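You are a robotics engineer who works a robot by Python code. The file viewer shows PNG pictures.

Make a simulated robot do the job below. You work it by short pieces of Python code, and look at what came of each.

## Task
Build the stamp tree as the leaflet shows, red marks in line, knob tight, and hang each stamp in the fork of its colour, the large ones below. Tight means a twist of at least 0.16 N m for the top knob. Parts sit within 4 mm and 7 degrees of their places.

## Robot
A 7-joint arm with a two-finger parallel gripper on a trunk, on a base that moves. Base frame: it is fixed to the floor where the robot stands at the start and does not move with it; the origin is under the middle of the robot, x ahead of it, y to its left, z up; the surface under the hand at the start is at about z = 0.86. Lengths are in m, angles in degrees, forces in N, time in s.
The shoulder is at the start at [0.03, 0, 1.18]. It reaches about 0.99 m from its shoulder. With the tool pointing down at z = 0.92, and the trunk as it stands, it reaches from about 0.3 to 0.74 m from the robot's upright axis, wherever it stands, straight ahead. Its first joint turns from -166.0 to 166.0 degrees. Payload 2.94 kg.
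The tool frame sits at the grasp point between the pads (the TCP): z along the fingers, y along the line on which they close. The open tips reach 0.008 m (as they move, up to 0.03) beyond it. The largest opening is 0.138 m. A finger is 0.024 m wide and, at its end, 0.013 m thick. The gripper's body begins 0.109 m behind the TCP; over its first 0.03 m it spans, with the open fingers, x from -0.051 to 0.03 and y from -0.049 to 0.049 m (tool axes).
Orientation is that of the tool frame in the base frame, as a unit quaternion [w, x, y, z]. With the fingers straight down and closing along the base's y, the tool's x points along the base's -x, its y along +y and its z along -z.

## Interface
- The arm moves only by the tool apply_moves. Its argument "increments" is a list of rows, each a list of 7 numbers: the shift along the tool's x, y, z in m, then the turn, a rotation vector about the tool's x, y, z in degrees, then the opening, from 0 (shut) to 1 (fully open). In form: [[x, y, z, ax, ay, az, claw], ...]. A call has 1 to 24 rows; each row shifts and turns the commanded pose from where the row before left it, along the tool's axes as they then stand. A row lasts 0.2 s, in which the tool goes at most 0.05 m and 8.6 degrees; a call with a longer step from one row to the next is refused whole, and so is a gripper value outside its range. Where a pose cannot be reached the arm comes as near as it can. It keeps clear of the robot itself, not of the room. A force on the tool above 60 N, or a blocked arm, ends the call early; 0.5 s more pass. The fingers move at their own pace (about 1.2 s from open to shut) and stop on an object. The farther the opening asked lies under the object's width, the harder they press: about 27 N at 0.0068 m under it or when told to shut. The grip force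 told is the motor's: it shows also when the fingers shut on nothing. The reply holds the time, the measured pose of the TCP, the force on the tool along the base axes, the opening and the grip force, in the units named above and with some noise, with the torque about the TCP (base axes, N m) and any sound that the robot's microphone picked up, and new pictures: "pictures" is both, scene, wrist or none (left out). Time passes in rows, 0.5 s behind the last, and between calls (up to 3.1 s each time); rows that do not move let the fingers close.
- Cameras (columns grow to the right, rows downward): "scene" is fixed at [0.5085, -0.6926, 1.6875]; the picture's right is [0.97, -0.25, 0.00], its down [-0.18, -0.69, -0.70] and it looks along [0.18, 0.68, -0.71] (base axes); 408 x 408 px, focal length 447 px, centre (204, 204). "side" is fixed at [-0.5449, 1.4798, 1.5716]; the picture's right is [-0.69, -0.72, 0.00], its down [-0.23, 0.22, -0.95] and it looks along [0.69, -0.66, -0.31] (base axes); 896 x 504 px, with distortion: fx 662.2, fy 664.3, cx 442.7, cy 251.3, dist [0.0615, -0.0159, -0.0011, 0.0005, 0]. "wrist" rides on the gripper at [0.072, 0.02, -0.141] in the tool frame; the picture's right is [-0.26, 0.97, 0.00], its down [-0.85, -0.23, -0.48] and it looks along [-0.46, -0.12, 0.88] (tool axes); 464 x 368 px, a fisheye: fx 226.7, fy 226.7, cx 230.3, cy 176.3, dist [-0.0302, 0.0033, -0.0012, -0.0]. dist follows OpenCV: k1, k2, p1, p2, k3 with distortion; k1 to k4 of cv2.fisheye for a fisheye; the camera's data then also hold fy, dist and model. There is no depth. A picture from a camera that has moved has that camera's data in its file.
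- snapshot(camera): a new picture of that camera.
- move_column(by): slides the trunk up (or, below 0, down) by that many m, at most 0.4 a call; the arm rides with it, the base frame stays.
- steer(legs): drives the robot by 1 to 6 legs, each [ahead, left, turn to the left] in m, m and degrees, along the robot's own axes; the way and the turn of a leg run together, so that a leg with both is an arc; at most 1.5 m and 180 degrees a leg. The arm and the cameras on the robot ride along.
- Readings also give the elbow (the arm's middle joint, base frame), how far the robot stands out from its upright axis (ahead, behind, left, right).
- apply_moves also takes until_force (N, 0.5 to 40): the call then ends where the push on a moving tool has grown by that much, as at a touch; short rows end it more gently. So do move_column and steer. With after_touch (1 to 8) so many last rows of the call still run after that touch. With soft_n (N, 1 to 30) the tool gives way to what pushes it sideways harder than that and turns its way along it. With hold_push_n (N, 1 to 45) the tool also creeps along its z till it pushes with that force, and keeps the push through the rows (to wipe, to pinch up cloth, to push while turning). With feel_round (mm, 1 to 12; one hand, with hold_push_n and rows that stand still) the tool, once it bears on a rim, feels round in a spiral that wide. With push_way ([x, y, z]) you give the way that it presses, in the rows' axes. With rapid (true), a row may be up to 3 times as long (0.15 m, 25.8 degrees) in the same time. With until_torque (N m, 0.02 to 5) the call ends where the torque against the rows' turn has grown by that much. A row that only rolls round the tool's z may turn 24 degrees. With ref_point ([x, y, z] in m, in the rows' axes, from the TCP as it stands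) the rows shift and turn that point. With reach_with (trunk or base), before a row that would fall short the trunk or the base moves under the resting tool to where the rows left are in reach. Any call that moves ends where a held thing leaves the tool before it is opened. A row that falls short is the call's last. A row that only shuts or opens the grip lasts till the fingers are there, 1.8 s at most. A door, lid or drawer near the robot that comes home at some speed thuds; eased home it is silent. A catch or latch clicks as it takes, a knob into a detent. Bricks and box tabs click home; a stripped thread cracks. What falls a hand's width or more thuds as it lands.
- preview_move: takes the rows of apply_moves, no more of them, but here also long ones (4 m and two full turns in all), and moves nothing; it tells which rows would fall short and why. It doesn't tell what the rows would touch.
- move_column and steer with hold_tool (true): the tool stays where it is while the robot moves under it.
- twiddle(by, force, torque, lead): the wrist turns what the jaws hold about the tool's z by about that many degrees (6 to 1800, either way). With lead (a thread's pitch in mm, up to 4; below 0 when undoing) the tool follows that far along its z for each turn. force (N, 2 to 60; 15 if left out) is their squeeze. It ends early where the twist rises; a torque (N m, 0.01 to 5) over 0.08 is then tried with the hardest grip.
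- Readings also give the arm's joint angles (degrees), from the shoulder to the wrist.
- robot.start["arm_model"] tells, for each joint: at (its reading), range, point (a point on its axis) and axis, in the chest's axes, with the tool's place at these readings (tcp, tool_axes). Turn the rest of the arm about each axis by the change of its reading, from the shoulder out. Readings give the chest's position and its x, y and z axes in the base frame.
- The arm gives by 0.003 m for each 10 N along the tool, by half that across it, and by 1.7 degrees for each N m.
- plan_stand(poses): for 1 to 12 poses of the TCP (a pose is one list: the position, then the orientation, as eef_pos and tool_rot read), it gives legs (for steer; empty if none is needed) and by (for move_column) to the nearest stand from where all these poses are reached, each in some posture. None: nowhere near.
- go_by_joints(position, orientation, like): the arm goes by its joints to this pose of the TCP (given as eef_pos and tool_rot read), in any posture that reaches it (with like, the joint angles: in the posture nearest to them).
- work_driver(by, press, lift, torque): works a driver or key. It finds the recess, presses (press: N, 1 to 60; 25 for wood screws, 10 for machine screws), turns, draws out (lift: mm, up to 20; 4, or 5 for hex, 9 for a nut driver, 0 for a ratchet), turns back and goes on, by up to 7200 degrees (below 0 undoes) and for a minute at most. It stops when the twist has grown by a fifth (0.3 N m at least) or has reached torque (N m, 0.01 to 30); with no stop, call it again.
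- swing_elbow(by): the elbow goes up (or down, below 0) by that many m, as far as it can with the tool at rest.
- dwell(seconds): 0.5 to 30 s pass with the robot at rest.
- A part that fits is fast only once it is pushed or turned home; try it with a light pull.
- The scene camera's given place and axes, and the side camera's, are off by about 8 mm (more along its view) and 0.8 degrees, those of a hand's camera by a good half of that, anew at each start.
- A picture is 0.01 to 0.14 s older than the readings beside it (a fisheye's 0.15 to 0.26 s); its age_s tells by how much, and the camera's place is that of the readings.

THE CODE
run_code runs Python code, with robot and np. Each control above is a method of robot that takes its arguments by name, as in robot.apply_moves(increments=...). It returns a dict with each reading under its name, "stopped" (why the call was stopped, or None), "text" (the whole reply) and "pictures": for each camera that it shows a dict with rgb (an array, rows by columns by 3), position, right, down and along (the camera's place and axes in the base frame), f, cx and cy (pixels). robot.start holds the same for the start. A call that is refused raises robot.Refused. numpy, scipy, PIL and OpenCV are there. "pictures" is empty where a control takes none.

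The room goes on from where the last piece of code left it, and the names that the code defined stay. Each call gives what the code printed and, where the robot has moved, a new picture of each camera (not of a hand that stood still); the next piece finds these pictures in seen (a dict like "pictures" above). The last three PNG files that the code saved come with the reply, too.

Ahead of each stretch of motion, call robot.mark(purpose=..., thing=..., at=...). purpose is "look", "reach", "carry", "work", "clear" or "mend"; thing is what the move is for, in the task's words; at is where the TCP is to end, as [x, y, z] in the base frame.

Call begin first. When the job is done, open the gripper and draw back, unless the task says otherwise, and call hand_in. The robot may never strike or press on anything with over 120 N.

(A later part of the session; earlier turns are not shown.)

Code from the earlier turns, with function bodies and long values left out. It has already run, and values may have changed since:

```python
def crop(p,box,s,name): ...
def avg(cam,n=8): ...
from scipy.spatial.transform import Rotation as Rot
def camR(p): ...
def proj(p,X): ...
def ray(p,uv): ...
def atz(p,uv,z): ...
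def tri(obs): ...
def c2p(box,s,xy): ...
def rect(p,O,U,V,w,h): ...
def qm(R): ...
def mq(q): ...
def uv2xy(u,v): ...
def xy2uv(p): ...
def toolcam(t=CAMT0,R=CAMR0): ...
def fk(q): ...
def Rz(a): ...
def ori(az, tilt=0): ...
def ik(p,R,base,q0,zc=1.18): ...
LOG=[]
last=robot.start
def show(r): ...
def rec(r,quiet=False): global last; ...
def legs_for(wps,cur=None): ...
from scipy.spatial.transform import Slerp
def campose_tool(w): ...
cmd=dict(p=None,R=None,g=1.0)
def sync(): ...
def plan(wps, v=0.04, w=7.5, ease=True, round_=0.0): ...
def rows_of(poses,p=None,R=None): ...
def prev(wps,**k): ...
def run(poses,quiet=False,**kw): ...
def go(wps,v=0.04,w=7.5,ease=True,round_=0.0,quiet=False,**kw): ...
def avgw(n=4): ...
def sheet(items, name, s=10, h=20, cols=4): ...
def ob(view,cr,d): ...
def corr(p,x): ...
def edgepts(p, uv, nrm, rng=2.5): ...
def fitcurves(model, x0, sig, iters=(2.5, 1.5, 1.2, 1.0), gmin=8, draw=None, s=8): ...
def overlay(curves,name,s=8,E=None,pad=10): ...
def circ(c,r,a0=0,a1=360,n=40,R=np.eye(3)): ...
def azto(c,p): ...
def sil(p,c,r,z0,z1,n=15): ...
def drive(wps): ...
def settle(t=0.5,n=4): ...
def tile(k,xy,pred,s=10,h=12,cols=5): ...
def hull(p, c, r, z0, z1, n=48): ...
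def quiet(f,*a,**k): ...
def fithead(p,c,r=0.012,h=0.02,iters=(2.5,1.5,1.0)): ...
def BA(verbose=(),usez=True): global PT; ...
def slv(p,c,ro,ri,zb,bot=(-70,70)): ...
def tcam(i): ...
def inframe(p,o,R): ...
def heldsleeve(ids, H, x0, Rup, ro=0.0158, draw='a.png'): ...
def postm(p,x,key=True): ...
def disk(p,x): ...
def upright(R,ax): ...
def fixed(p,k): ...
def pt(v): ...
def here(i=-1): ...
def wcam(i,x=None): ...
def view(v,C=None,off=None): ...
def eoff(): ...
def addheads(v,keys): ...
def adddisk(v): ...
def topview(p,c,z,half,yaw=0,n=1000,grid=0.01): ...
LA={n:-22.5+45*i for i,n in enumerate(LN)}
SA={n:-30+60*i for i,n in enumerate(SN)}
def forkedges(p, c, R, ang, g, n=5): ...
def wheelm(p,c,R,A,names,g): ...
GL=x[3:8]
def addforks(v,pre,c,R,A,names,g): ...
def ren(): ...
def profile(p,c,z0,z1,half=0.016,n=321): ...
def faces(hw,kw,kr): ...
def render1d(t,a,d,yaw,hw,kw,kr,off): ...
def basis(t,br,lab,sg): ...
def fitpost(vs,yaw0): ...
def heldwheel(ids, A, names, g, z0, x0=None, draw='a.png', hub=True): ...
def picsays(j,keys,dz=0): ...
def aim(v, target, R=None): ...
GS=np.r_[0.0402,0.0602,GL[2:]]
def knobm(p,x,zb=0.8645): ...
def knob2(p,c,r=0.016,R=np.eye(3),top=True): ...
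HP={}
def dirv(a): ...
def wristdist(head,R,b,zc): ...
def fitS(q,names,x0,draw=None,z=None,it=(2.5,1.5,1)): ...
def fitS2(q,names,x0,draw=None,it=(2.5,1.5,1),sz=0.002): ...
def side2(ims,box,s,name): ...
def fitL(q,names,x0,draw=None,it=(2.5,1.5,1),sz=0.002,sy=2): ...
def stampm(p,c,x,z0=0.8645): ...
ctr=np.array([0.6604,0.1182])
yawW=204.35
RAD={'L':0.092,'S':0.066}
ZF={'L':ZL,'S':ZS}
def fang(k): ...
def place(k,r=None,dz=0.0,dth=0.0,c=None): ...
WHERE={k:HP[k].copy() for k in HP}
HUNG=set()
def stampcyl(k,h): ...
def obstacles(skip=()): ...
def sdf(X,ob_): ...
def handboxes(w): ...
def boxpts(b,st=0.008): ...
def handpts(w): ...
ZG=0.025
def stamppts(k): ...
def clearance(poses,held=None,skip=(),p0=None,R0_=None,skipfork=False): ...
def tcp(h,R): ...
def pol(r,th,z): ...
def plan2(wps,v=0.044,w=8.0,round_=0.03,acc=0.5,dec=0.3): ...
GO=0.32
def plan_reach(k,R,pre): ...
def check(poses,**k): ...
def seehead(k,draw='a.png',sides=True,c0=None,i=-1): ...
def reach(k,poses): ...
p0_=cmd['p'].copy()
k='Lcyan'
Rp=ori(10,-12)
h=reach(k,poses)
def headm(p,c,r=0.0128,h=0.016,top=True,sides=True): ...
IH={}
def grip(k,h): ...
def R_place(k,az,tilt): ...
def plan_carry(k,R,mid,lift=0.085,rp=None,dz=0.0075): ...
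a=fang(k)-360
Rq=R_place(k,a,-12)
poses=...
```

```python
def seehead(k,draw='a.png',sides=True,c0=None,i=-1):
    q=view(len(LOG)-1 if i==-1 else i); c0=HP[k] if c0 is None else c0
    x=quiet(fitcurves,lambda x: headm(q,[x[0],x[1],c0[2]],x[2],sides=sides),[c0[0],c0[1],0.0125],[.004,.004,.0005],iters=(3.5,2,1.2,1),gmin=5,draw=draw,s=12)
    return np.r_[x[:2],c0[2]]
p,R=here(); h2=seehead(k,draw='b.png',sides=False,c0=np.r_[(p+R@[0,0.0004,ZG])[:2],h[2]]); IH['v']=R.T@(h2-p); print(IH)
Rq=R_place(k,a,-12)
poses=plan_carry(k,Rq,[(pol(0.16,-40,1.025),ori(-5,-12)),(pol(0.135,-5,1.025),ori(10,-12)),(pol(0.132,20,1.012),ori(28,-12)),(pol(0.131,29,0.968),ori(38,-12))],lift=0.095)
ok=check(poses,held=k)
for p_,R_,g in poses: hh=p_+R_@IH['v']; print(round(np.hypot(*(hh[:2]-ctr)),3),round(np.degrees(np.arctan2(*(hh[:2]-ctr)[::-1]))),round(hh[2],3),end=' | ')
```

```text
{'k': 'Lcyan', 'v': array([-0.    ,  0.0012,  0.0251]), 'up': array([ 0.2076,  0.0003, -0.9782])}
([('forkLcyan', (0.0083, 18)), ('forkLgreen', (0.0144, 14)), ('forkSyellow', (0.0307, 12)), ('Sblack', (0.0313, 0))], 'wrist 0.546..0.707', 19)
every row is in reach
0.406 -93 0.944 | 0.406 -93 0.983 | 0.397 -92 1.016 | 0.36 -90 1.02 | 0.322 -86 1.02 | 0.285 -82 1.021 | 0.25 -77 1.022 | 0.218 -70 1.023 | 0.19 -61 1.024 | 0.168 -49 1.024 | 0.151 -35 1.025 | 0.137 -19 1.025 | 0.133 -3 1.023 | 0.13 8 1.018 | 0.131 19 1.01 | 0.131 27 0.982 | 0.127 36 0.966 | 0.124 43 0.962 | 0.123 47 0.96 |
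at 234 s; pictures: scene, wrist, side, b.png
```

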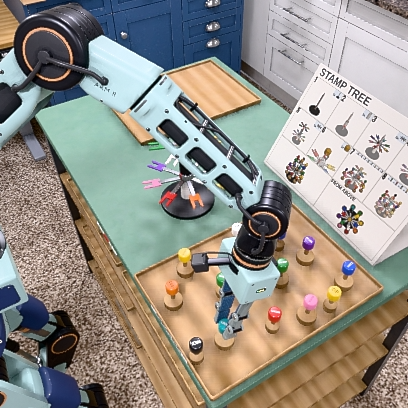

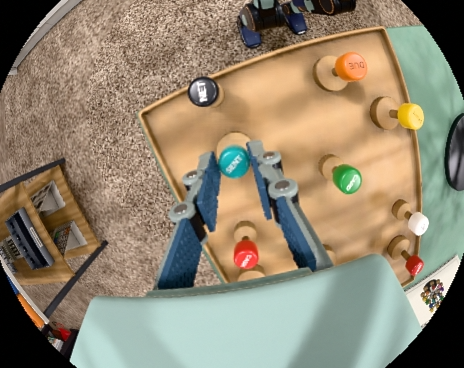

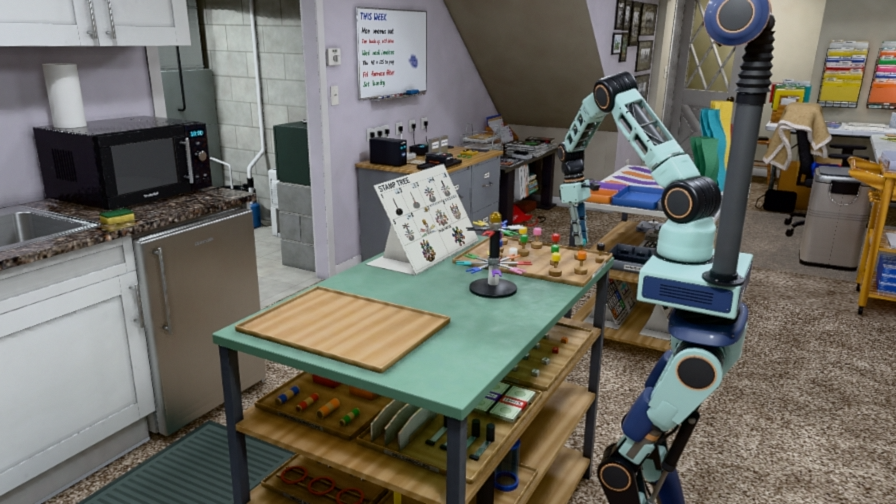

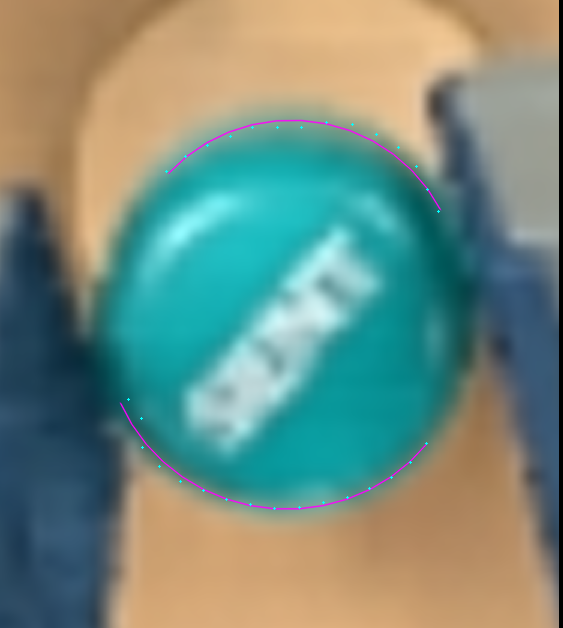

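```python
IH['v'][1]=0.0004
def nm(k): return ('large ' if k[0]=='L' else 'small ')+k[1:]+' stamp'
def visible(q,X,held=None,i=-1,margin=0.0015):
    p,R=here(i); w=LOG[i]['r']['opening']; ob_=obstacles((held,) if held else ())
    C=ob_[0]
    if held: C=np.vstack([C,stampcyl(held,p+R@IH['v'])])
    ob_=(C,ob_[1],ob_[2]); uv=proj(q,X); ok=(uv[:,0]>4)&(uv[:,0]<460)&(uv[:,1]>4)&(np.hypot(uv[:,0]-230.3,uv[:,1]-176.3)<228)&(uv[:,1]<290-0.135*(uv[:,0]-90)-4)
    d=q['position']-X; L=np.linalg.norm(d,axis=1); d/=L[:,None]; B=np.array(handboxes(w)[:-2])
    for t in np.arange(0.009,0.2,0.003):
        Y=X+d*t; act=ok&(t<L)
        if not act.any(): break
        Ya=Y[act]; s1=sdf(Ya,ob_).min(1)>(margin if t>0.014 else 0)
        Yt=(Ya-p)@R; e=np.maximum(B[None,:,0::2]-Yt[:,None],Yt[:,None]-B[None,:,1::2]).max(-1).min(1)
        ok[np.where(act)[0][~(s1&(e>0.001))]]=False
    return ok
def seetree(held=None,i=-1,draw='a.png',which='LS',it=(4,2.5,1.5,1),freeyaw=False):
    i=len(LOG)-1 if i==-1 else i; q=view(i); cs=[]
    for s_,A,g in (('L',LA,GL),('S',SA,GS)):
        if s_ in which:
            for n in A: cs+=[X for _,X in forkedges(q,np.r_[ctr,ZF[s_]],Rz(yawW),A[n],g)]
    ok=visible(q,np.vstack(cs),held,i); keep=[]; j=0
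    for X in cs:
        m_=ok[j:j+len(X)]; j+=len(X)
        if m_.sum()>=3: keep.append(X[m_])
    c0=np.r_[ctr,0]
    x=quiet(fitcurves,lambda x:[(q,(X-c0)@Rz(x[3]).T+c0+x[:3]) for X in keep],[0,0,0,0],[.003,.003,.001,0.3],iters=it,draw=draw,s=5)
    print('tree shift mm',(x[:3]*1e3).round(1),'yaw',x[3].round(2),'pts',sum(map(len,keep)))
    return x
def rel(k,x):
    # held head relative to its fork, as this picture shows: radial, tangential, gap under the head (mm)
    h=pt(IH['v'])-x[:3]-np.r_[ctr,0]; a=fang(k)+x[3]
    return np.array([h@dirv(a),h@dirv(a+90),h[2]-0.0105-ZF[k[0]]])*1e3
def carry(k,poses):
    robot.mark(purpose='carry',thing=nm(k),at=[float(x) for x in tcp(place(k),poses[-1][1])])
    run(poses+[poses[-1]]); avgw(4); x=seetree(k); print('r,t,gap',rel(k,x).round(1)); return x
poses=plan_carry(k,Rq,[(pol(0.165,-40,1.025),ori(-5,-9)),(pol(0.14,-5,1.025),ori(10,-7)),(pol(0.136,20,1.012),ori(28,-7)),(pol(0.133,29,0.968),ori(38,-9))],lift=0.095)
if check(poses,held=k): xt=carry(k,poses)
```

```text
([('forkLcyan', (0.0082, 18)), ('forkLgreen', (0.0156, 14)), ('Sblack', (0.0313, 0)), ('forkSyellow', (0.0334, 12))], 'wrist 0.546..0.687', 19)
every row is in reach
#68 t 238.7 pos [0.7492, 0.2135, 0.9843] F [-0.5, -0.2, 0.6] T [-0.01, 0.01, 0.02] open 0.0256 gf 27.0 stop None
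  q [-16.9, 62.8, -11.8, 44.1, 6.9, 85.0, -20.9] base [0.1649, -0.0918, 16.8] chest z 1.1808
  >> ["joints allow a turn about the tool's z of: [200.0, -160.0]"]
  cam-derived [0.7492 0.2135 0.9843] err mm [ 0.8  2.1 -0.5] deg [0.4  0.07 0.01]
tree shift mm [-2.   0.8  0.3] yaw 0.48 pts 246
r,t,gap [125.9  -2.1   6.6]
at 239 s; pictures: scene, wrist, side, a.png
```

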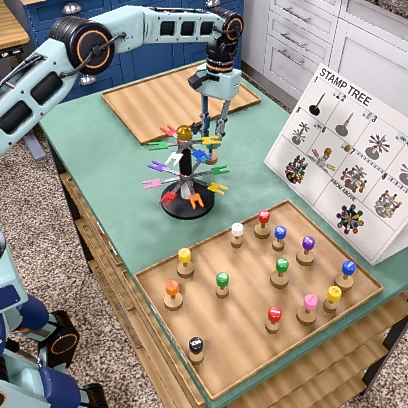

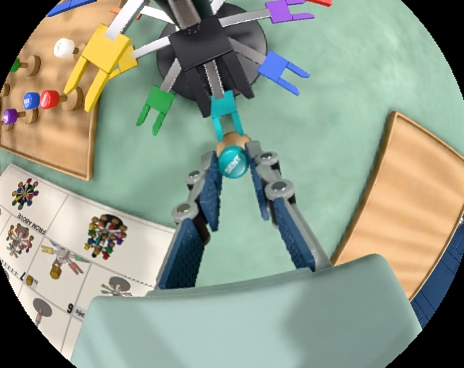

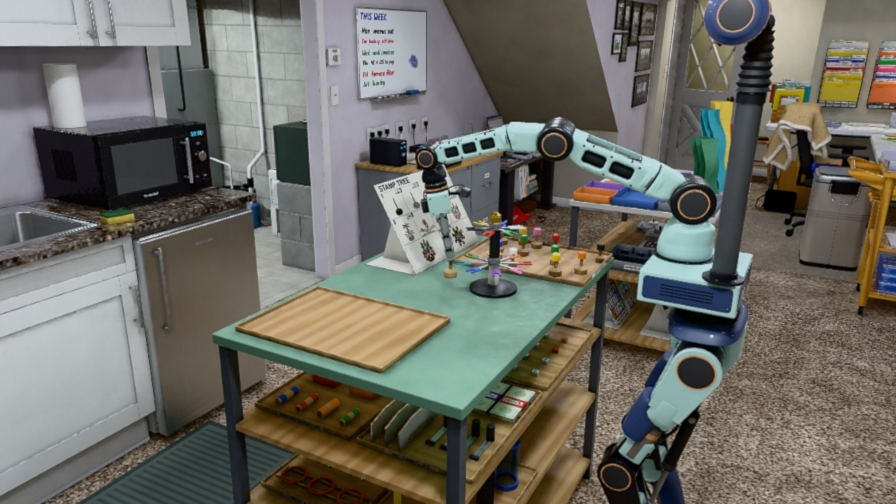

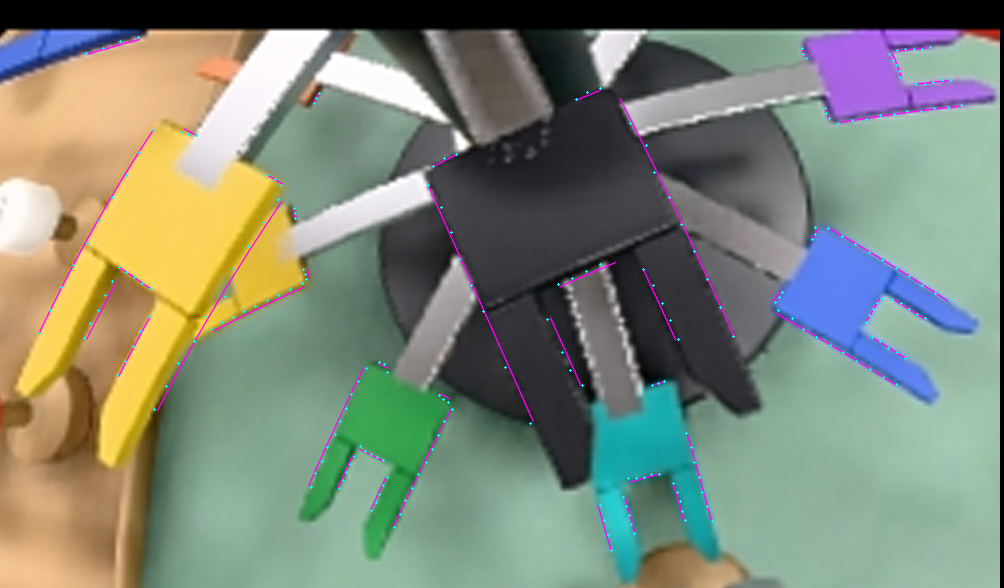

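```python
def insert(k,x,gap=None,rt=None):
    r,t,g=rel(k,x)/1e3; a=fang(k)+x[3]; er,et=dirv(a),dirv(a+90); c=cmd['p'].copy(); R=cmd['R']; G=cmd['g']
    rt=RAD[k[0]]+0.0008 if rt is None else rt
    dz=np.array([0,0,0.006-g]) if (g<0.004 or g>0.0085) else np.zeros(3)
    p1=c-et*t*0.85-er*0.006+dz; p2=c-et*t*0.85+er*(rt-r)+dz
    go([(p1,R,G),(p2,R,G)],v=0.005,ease=False,until_force=4,soft_n=1)
    avgw(3); x=seetree(k); print('r,t,gap',rel(k,x).round(1)); return x
xt=insert(k,xt)
crop(LOG[-1]['w'],(185,105,285,205),9,'b.png')
```

```text
#69 t 240.5 pos [0.7255, 0.1899, 0.9846] F [-0.3, 0.5, -0.6] T [0.05, 0.02, 0.0] open 0.0256 gf 26.8 stop None
  q [-17.8, 55.5, -12.2, 58.4, 6.1, 78.2, -22.0] base [0.1648, -0.0918, 16.8] chest z 1.1808
  >> ["joints allow a turn about the tool's z of: [210.0, -170.0]"]
  cam-derived [0.7255 0.1899 0.9846] err mm [ 0.9  1.6 -0.2] deg [-0.03  0.13 -0.17]
tree shift mm [-2.3 -0.9  1.3] yaw 0.26 pts 249
r,t,gap [93.8  0.5  6. ]
at 241 s; pictures: scene, wrist, side, a.png, b.png
```

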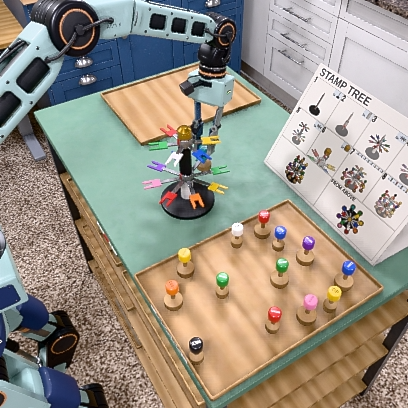

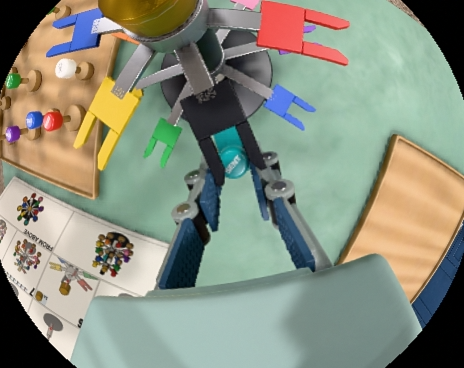

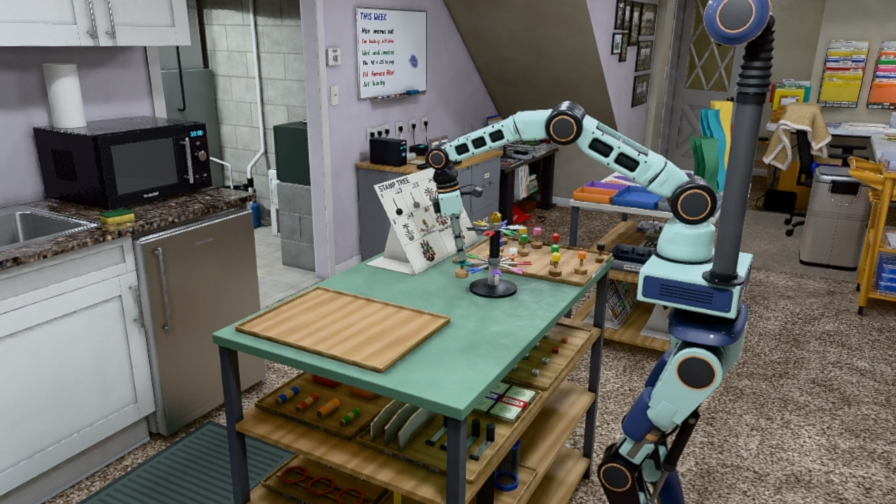

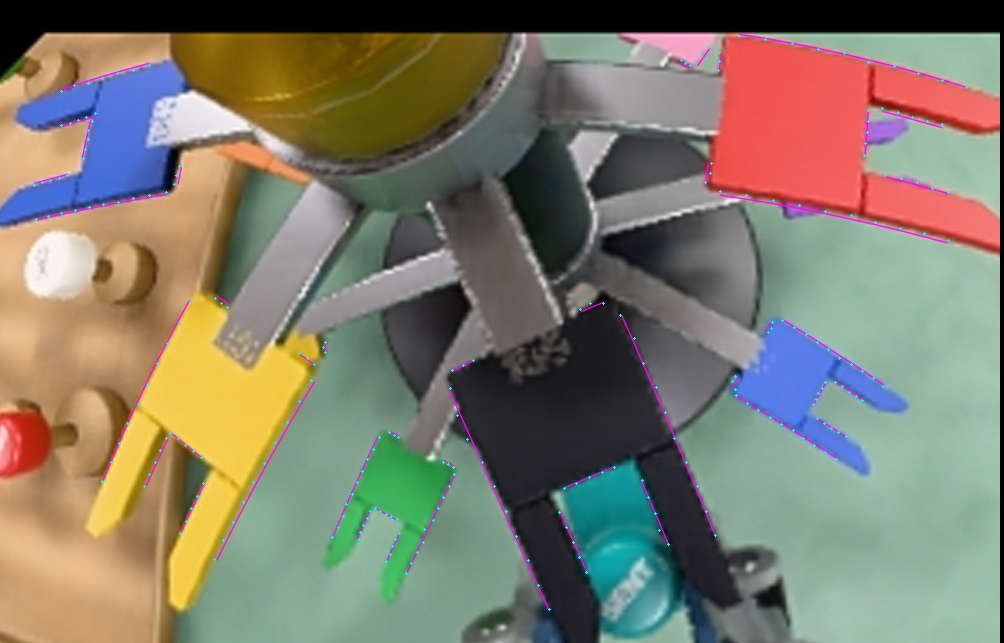

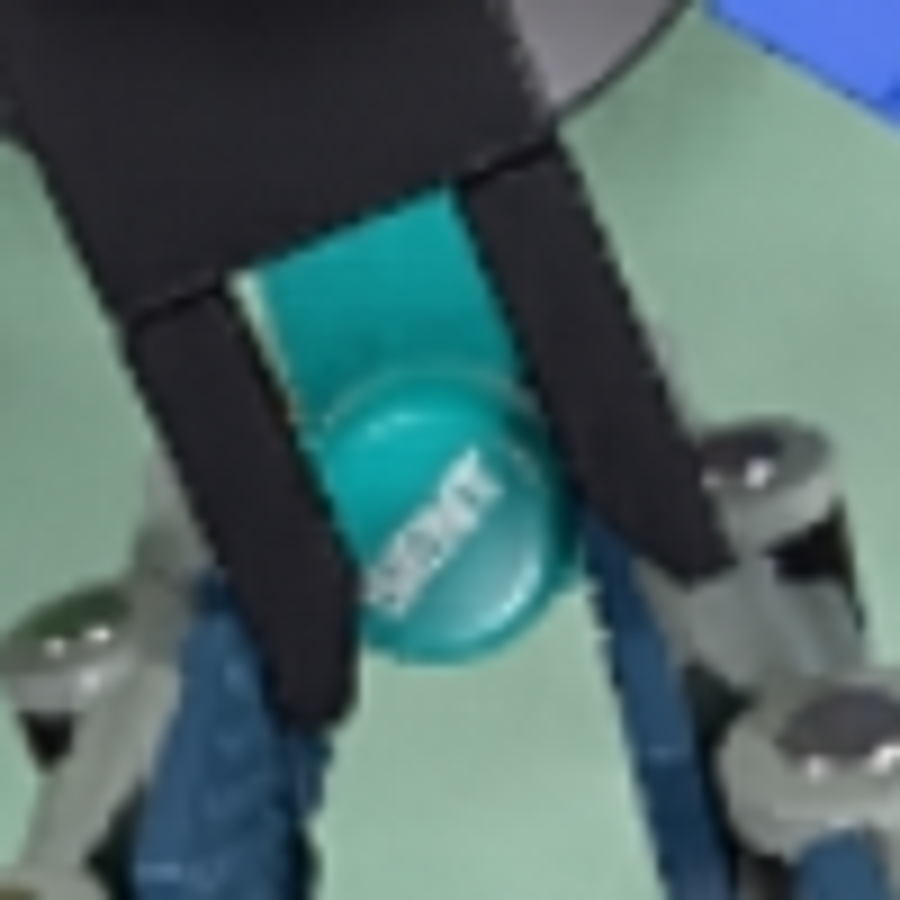

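```python
def lower(k,x):
    r,t,g=rel(k,x)/1e3; a=fang(k)+x[3]; er,et=dirv(a),dirv(a+90); c=cmd['p'].copy()
    d=er*(RAD[k[0]]+0.0002-r)*0.8-et*(t*0.7 if abs(t)>0.0006 else 0)
    res=go([(c+d-[0,0,0.003],None,None),(c+d-[0,0,g+0.004],None,None)],v=0.0016,ease=False,until_force=2.2)
    print('r,t,gap',rel(k,x).round(1)); return res
def release(k):
    robot.mark(purpose='clear',thing=nm(k),at=[float(x) for x in cmd['p']+dirv(fang(k))*0.02+[0,0,0.05]])
    run([(cmd['p'],cmd['R'],GO)],quiet=True); avgw(4); WHERE[k]=place(k); HUNG.add(k)
    x=seetree(None); h=seehead(k,draw='b.png',c0=place(k)+x[:3]); d=h-x[:3]-np.r_[ctr,0]; a=fang(k)+x[3]
    print(k,'hangs at r,t',round(d@dirv(a)*1e3,1),round(d@dirv(a+90)*1e3,1),'F',last['ft_force'],'open',last['opening'])
res=lower(k,xt)
```

```text
#70 t 242.6 pos [0.7255, 0.1894, 0.9782] F [0.4, -0.3, 0.3] T [0.02, 0.0, -0.04] open 0.0256 gf 27.1 stop stopped in row 7: the force on the tool changed by as much as was asked; the commanded pose now lies on the row's line, as far along as the tool got
  q [-17.8, 55.9, -12.1, 59.1, 6.1, 77.3, -22.0] base [0.1648, -0.0918, 16.8] chest z 1.1808
  >> ["joints allow a turn about the tool's z of: [210.0, -170.0]", "stopped in row 7: the force on the tool changed by as much as was asked; the commanded pose now lies on the row's line, as far along as the tool got"]
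  cam-derived [0.7255 0.1894 0.9782] err mm [1.8 2.  3.4] deg [-0.03  0.13 -0.17]
r,t,gap [93.4  0.2 -0.4]
at 243 s; pictures: scene, wrist, side
```

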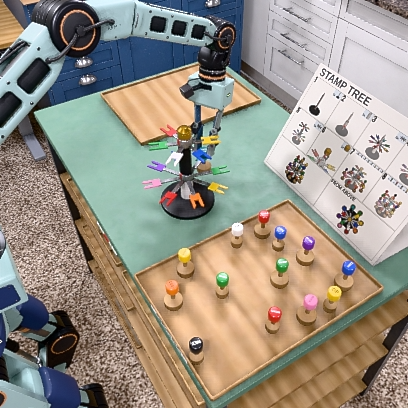

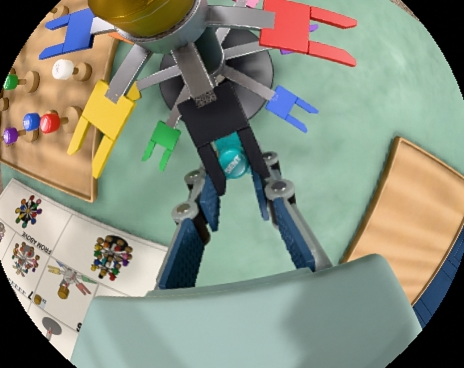

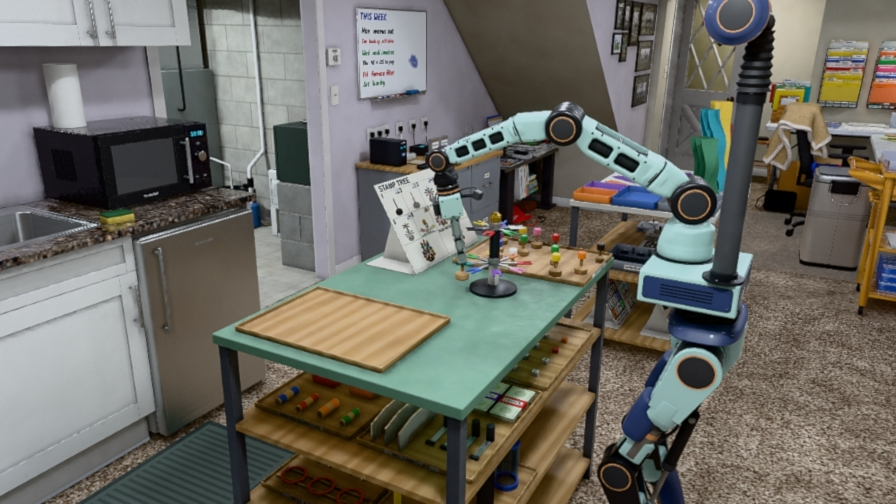

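```python
release(k)
def away(k,dr=0.018,dz=0.04):
    return (cmd['p']+dirv(fang(k))*dr+[0,0,dz],None,GO)
def via(r,th,z,az,t): 
    R=ori(az,t); return (tcp(pol(r,th,z),R),R,GO)
kp=k; k='Lgreen'; Rp=ori(5,-12)
poses=plan_reach(k,Rp,[away(kp),via(0.132,22,1.0,35,-8),via(0.14,-10,1.0,22,-8)])
ok=check(poses,skip=(k,))
```

```text
tree shift mm [-1.   0.2  1.5] yaw 0.52 pts 239
Lcyan hangs at r,t 90.1 0.4 F [0.4, 1.1, -0.1] open 0.0442
([('Lcyan', (0.0085, 0)), ('forkSblack', (0.0138, 0)), ('forkLcyan', (0.0152, 0)), ('forkLblue', (0.0266, 0))], 'wrist 0.660..0.682', 14)
every row is in reach
at 243 s; pictures: scene, wrist, side, a.png, b.png
```

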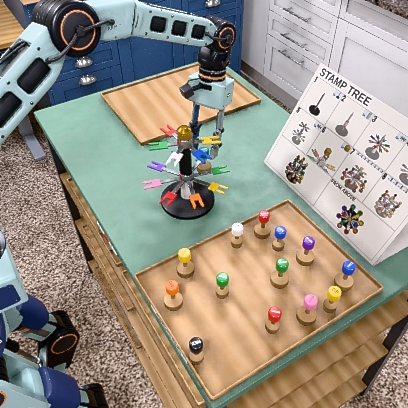

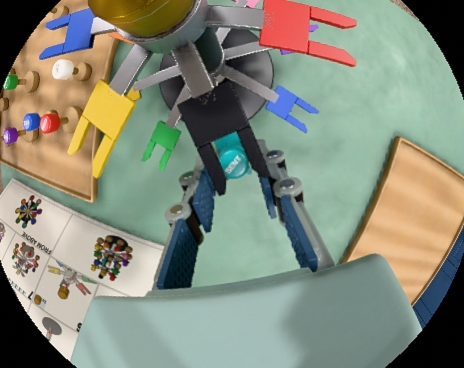

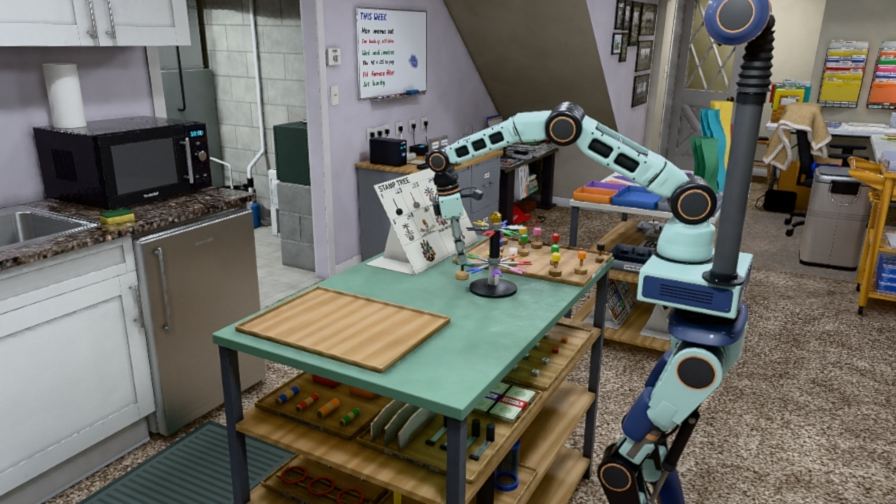

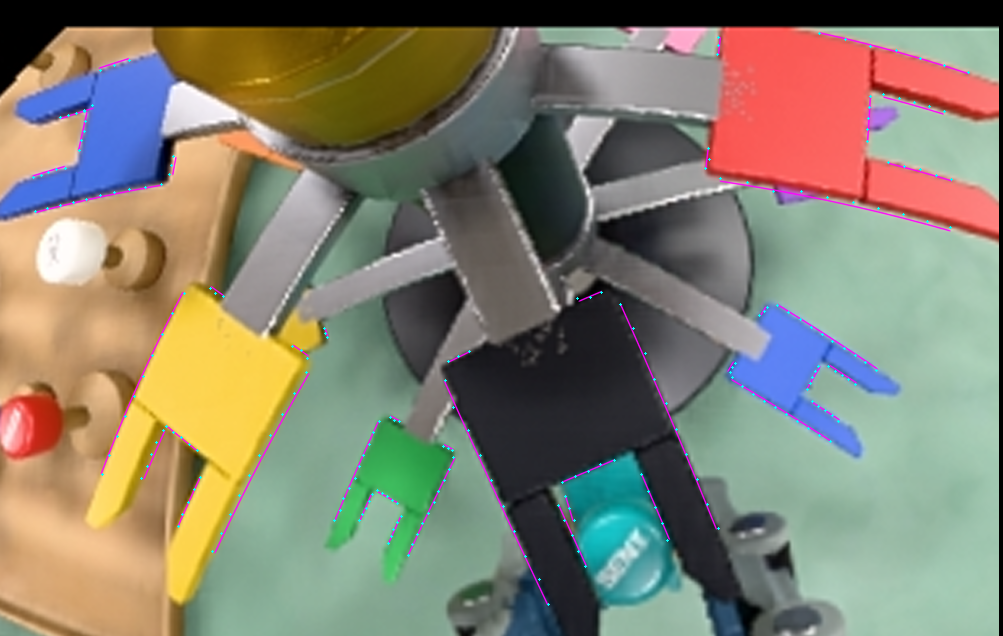

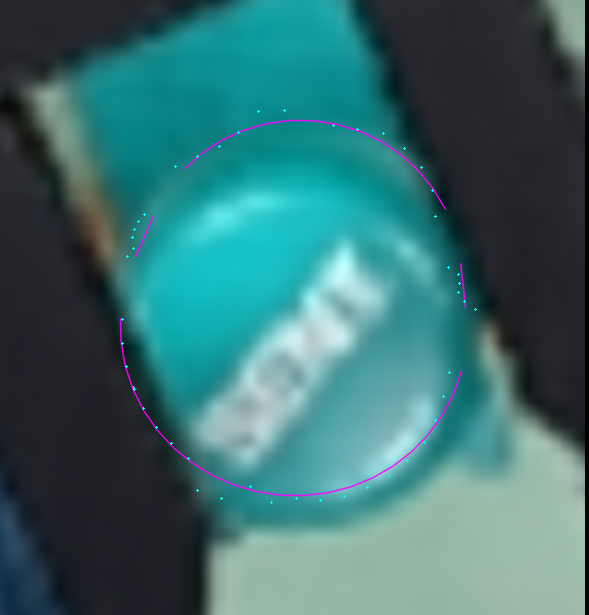

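```python
def grip(k,h):
    p,R=here(); e=R.T@(h-p)-[0,0.0004,ZG]
    if abs(e[0])<0.002: e[0]=0
    if abs(e[2])<0.0015: e[2]=0
    if abs(e[1])<0.0007: e[1]=0
    assert np.abs(e).max()<0.008
    c0=cmd['p']+R@e*0.75
    run(([(c0,cmd['R'],0.29)] if np.any(e) else [])+[(c0,cmd['R'],0.05)]); avgw(4)
    p,R=here(); h2=seehead(k,draw='b.png',sides=False,c0=np.r_[(p+R@[0,0.0004,ZG])[:2],h[2]])
    v=R.T@(h2-p); v0=R.T@(h-p); print('in hand mm',(v*1e3).round(1),'from before',(v0*1e3).round(1)); v=(v+v0)/2; v[1]=0.0004
    IH.update(k=k,v=v,up=R.T[:,2].copy()); sync()
    assert 0.022<last['opening']<0.028
poses=plan_reach(k,Rp,[away(kp,0.02,0.045),via(0.134,22,1.005,35,-8),via(0.14,-10,1.0,22,-8)])
h=reach(k,poses); grip(k,h)
a=fang(k)-360; Rq=R_place(k,a,-12)
poses=plan_carry(k,Rq,[(pol(0.175,-42,1.02),ori(2,-10)),(pol(0.142,-24,1.005),ori(2,-9)),(pol(0.134,-15,0.968),ori(2,-10))],lift=0.098)
ok=check(poses,held=k)
```

```text
#72 t 246.6 pos [0.8038, -0.1851, 0.9467] F [-0.2, 0.6, 0.4] T [0.0, 0.0, 0.0] open 0.0442 gf 0.0 stop None
  q [17.3, 63.3, -19.3, 50.8, 14.2, 79.3, -20.6] base [0.1648, -0.0918, 16.8] chest z 1.1785
  >> ["joints allow a turn about the tool's z of: [210.0, -170.0]"]
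  cam-derived [ 0.8038 -0.1851  0.9467] err mm [ 1.5 -1.3 -1.1] deg [ 0.11 -0.28  0.29]
head seen [ 0.7973 -0.1839  0.9234] vs map mm [0.2 0.3 0. ] in tool mm [ 1.5  1.7 24.1]
#73 t 247.9 pos [0.8025, -0.1842, 0.9464] F [0.1, -0.5, -0.4] T [-0.03, 0.03, 0.01] open 0.0257 gf 26.7 stop None
  q [17.1, 63.1, -19.3, 51.3, 14.2, 79.0, -20.5] base [0.1648, -0.0918, 16.8] chest z 1.1785
  >> ["joints allow a turn about the tool's z of: [210.0, -170.0]"]
  cam-derived [ 0.8025 -0.1842  0.9464] err mm [ 0.2 -1.4 -1.4] deg [ 0.11 -0.28  0.29]
in hand mm [ 0.7  0.1 23.7] from before [ 0.4  0.7 23.6]
([('forkLgreen', (0.0069, 11)), ('forkLyellow', (0.0241, 8)), ('Lred', (0.027, 6)), ('Sblue', (0.0338, 4))], 'wrist 0.665..0.684', 12)
every row is in reach
at 248 s; pictures: scene, wrist, side, a.png, b.png
```

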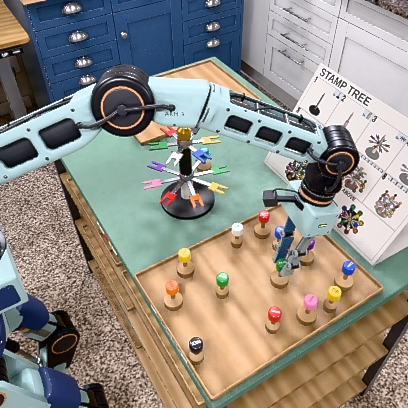

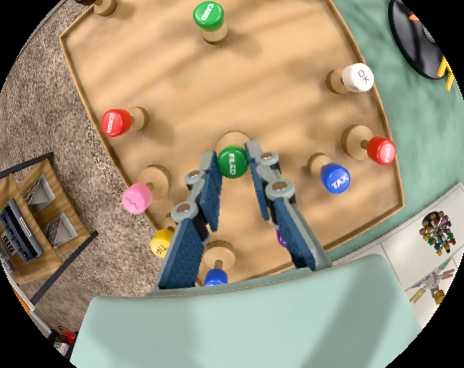

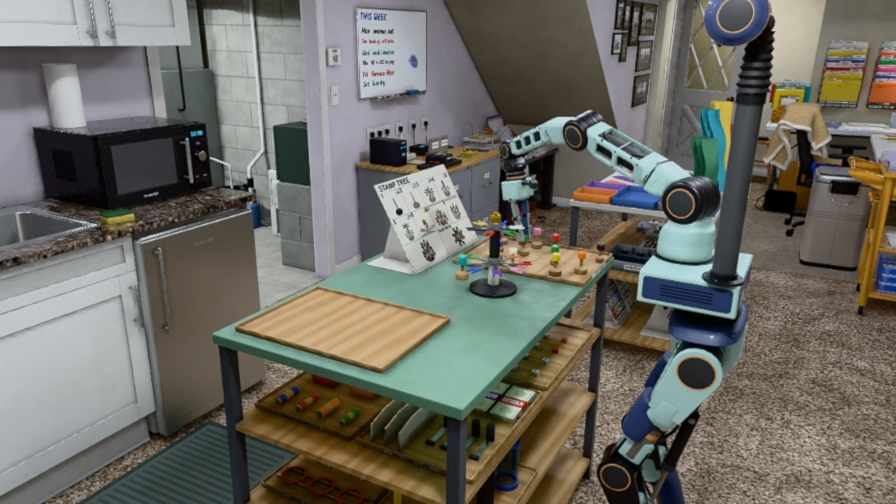

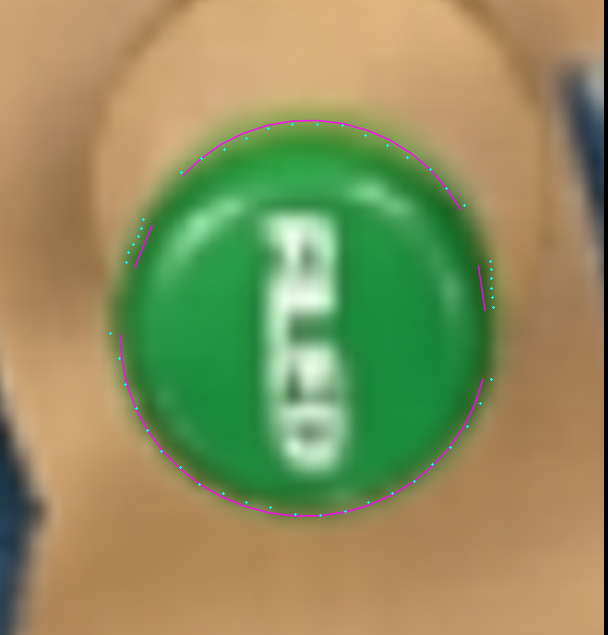

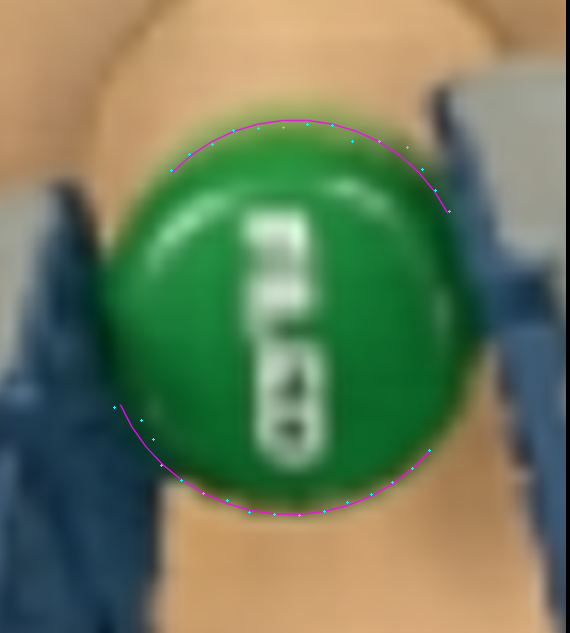

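```python
def hang(k,poses):
    global xt
    xt=carry(k,poses); r,t,g=rel(k,xt)
    assert abs(t)<7 and 1<g<13 and np.abs(xt[:3]).max()<0.005, 'check the picture'
    xt=insert(k,xt); r,t,g=rel(k,xt)
    assert not last['stopped'] and abs(r-RAD[k[0]]*1e3)<4 and abs(t)<2.2, 'check the insertion'
    res=lower(k,xt); r,t,g=rel(k,xt)
    assert res['stopped'] and abs(r-RAD[k[0]]*1e3)<2.5 and abs(t)<2 and abs(g)<2.8, 'check the seat'
    release(k)
def release(k):
    robot.mark(purpose='clear',thing=nm(k),at=[float(x) for x in cmd['p']+dirv(fang(k))*0.02+[0,0,0.05]])
    run([(cmd['p'],cmd['R'],GO)],quiet=True); avgw(4); WHERE[k]=place(k); HUNG.add(k); REL[k]=len(LOG)-1
    a=[LOG[-2]['w'],LOG[-1]['w']]; side2(a,(195,120,275,200),7,'b.png'); print('F',last['ft_force'],'open',last['opening'])
REL={}
hang(k,poses)
kp=k; k='Lyellow'; Rp=ori(-32,-12)
poses=plan_reach(k,Rp,[away(kp,0.018,0.045),via(0.135,-22,1.005,-8,-10),via(0.15,-65,1.005,-22,-12)])
ok=check(poses,skip=(k,))
```

```text
#74 t 250.9 pos [0.7882, 0.1231, 0.9834] F [0.5, 0.6, -1.1] T [0.0, 0.02, 0.01] open 0.0257 gf 26.5 stop None
  q [-6.0, 63.0, -14.7, 44.0, 16.1, 85.9, 10.4] base [0.1648, -0.0918, 16.8] chest z 1.1785
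  >> ["joints allow a turn about the tool's z of: [170.0, -200.0]"]
  cam-derived [0.7882 0.1231 0.9834] err mm [-0.5  1.2  0.1] deg [ 0.05  0.35 -0.48]
tree shift mm [-1.3  1.   1.2] yaw 0.64 pts 240
r,t,gap [123.7  -1.2   6.4]
#75 t 252.7 pos [0.7596, 0.1225, 0.9844] F [0.3, 0.3, -1.0] T [-0.03, -0.01, -0.02] open 0.0257 gf 27.7 stop None
  q [-8.5, 56.1, -14.9, 57.7, 15.6, 79.3, 9.6] base [0.1648, -0.0918, 16.8] chest z 1.1785
  >> ["joints allow a turn about the tool's z of: [180.0, -200.0]"]
  cam-derived [0.7596 0.1225 0.9844] err mm [1.9 1.  1.1] deg [ 0.05  0.22 -0.48]
tree shift mm [-3.7  1.2  1.4] yaw 0.6 pts 211
r,t,gap [97.5 -0.7  7.2]
Traceback (most recent call last):
  File "code78", line 16, in <module>
    hang(k,poses)
    ~~~~^^^^^^^^^
  File "code78", line 7, in hang
    assert not last['stopped'] and abs(r-RAD[k[0]]*1e3)<4 and abs(t)<2.2, 'check the insertion'
           ^^^^^^^^^^^^^^^^^^^^^^^^^^^^^^^^^^^^^^^^^^^^^^^^^^^^^^^^^^^^^
AssertionError: check the insertion
at 253 s; pictures: scene, wrist, side, a.png
```

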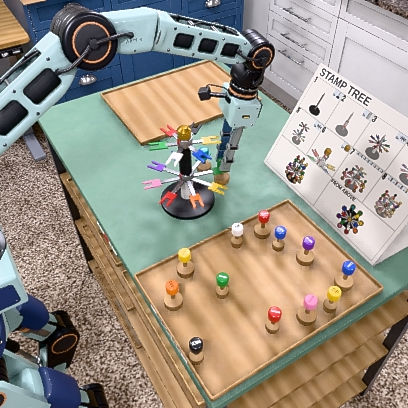

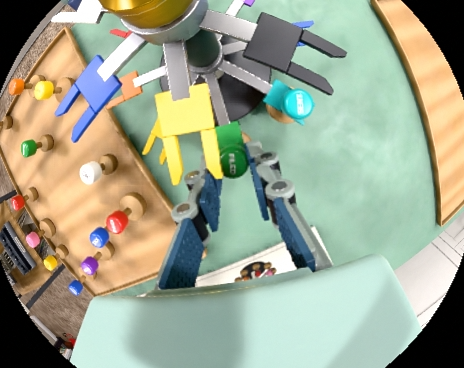

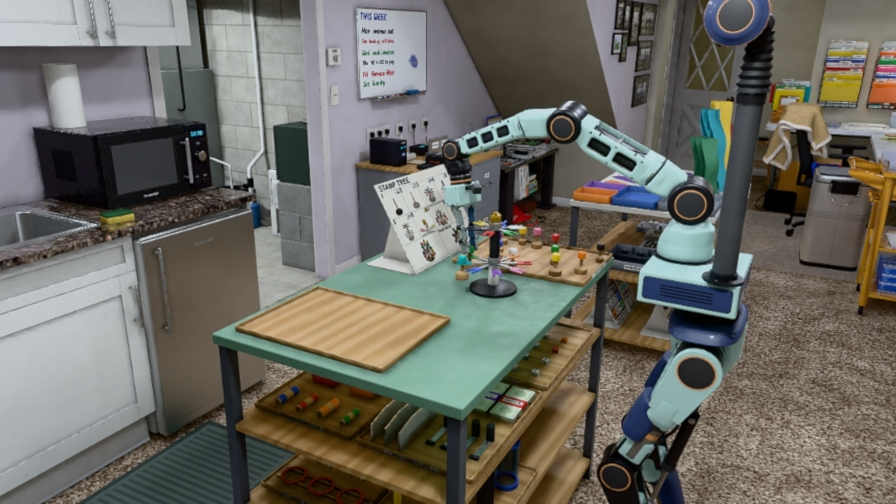

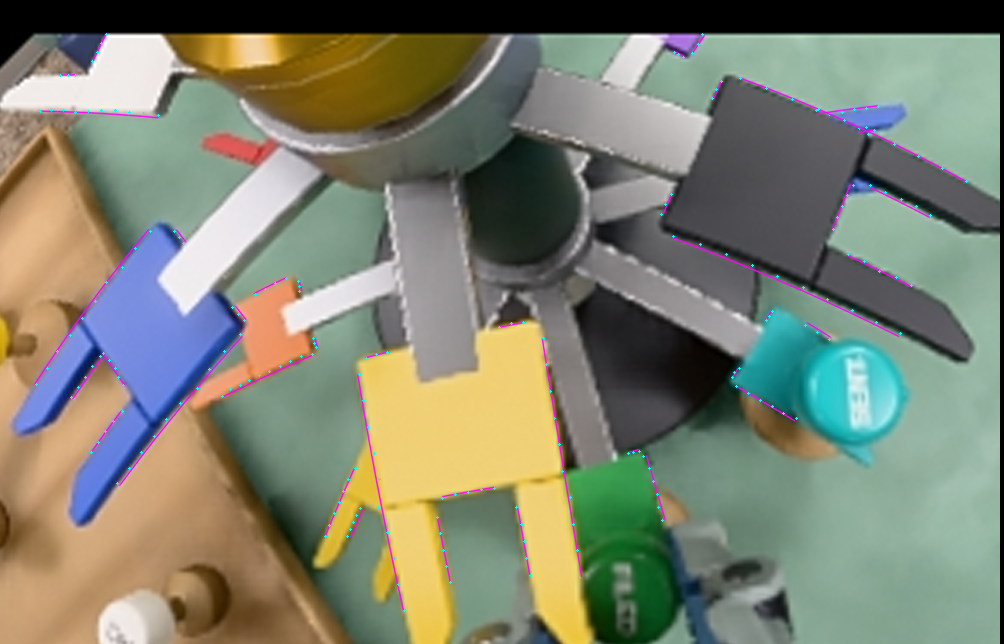

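```python
settle(0.5,4); xt=seetree(k); print(rel(k,xt).round(1))
def insert(k,x,gap=None,rt=None):
    r,t,g=rel(k,x)/1e3; a=fang(k)+x[3]; er,et=dirv(a),dirv(a+90); c=cmd['p'].copy(); R=cmd['R']; G=cmd['g']
    rt=RAD[k[0]]+0.0003 if rt is None else rt
    dz=np.array([0,0,0.006-g]) if (g<0.004 or g>0.0085) else np.zeros(3)
    p1=c-et*t*0.85-er*0.006+dz; p2=c-et*t*0.85+er*(rt-r)+dz
    ps=plan([(p1,R,G),(p2+er*0.0015,R,G)],v=0.005,ease=False)+[(p2,R,G),(p2,R,G)]
    run(ps,until_force=4,soft_n=1)
    avgw(3); x=seetree(k); print('r,t,gap',rel(k,x).round(1)); return x
def lower(k,x):
    r,t,g=rel(k,x)/1e3; a=fang(k)+x[3]; er,et=dirv(a),dirv(a+90); c=cmd['p'].copy()
    d=er*(RAD[k[0]]+0.0002-r)*0.9-et*(t*0.7 if abs(t)>0.0006 else 0)
    res=go([(c+d-[0,0,max(g-0.003,0.001)],None,None),(c+d-[0,0,g+0.004],None,None)],v=0.0018,ease=False,until_force=2.2)
    print('r,t,gap',rel(k,x).round(1)); return res
res=lower(k,xt); r,t,g=rel(k,xt)
assert res['stopped'] and abs(r-RAD[k[0]]*1e3)<2.5 and abs(t)<2 and abs(g)<2.8, 'check the seat'
release(k)
kp=k; k='Lyellow'; Rp=ori(-32,-12)
poses=plan_reach(k,Rp,[away(kp,0.018,0.045),via(0.135,-22,1.005,-8,-10),via(0.15,-65,1.005,-22,-12)])
ok=check(poses,skip=(k,))
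```

```text
#76 t 253.2 pos [0.7598, 0.1223, 0.9843] F [0.1, -0.7, -1.3] T [-0.01, -0.02, 0.01] open 0.0257 gf 27.2 stop None
  q [-8.4, 56.2, -14.8, 57.6, 15.6, 79.4, 9.6] base [0.1648, -0.0918, 16.8] chest z 1.1785
  >> ['mean force: [-0.01, 0.73, -0.16]']
[0.7598 0.1223 0.9843]
tree shift mm [0.6 0.9 1.6] yaw 0.6 pts 214
[93.4 -0.5  7. ]
#77 t 254.6 pos [0.7569, 0.1232, 0.9783] F [1.4, -0.3, -1.2] T [0.0, -0.04, 0.02] open 0.0257 gf 26.6 stop stopped in row 5: the force on the tool changed by as much as was asked; the commanded pose now lies on the row's line, as far along as the tool got
  q [-8.5, 56.2, -14.8, 58.3, 15.7, 78.7, 9.6] base [0.1648, -0.0918, 16.8] chest z 1.1785
  >> ["joints allow a turn about the tool's z of: [180.0, -200.0]", "stopped in row 5: the force on the tool changed by as much as was asked; the commanded pose now lies on the row's line, as far along as the tool got"]
  cam-derived [0.7569 0.1232 0.9783] err mm [0.3 1.7 5.9] deg [ 0.05  0.22 -0.48]
r,t,gap [90.6  0.5  0.9]
F [0.5, 0.0, -0.3] open 0.0446
([('Lgreen', (0.0078, 0)), ('forkSyellow', (0.0125, 0)), ('forkLgreen', (0.0146, 0)), ('Lcyan', (0.0197, 0))], 'wrist 0.467..0.674', 12)
every row is in reach
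at 255 s; pictures: scene, wrist, side, a.png, b.png
```

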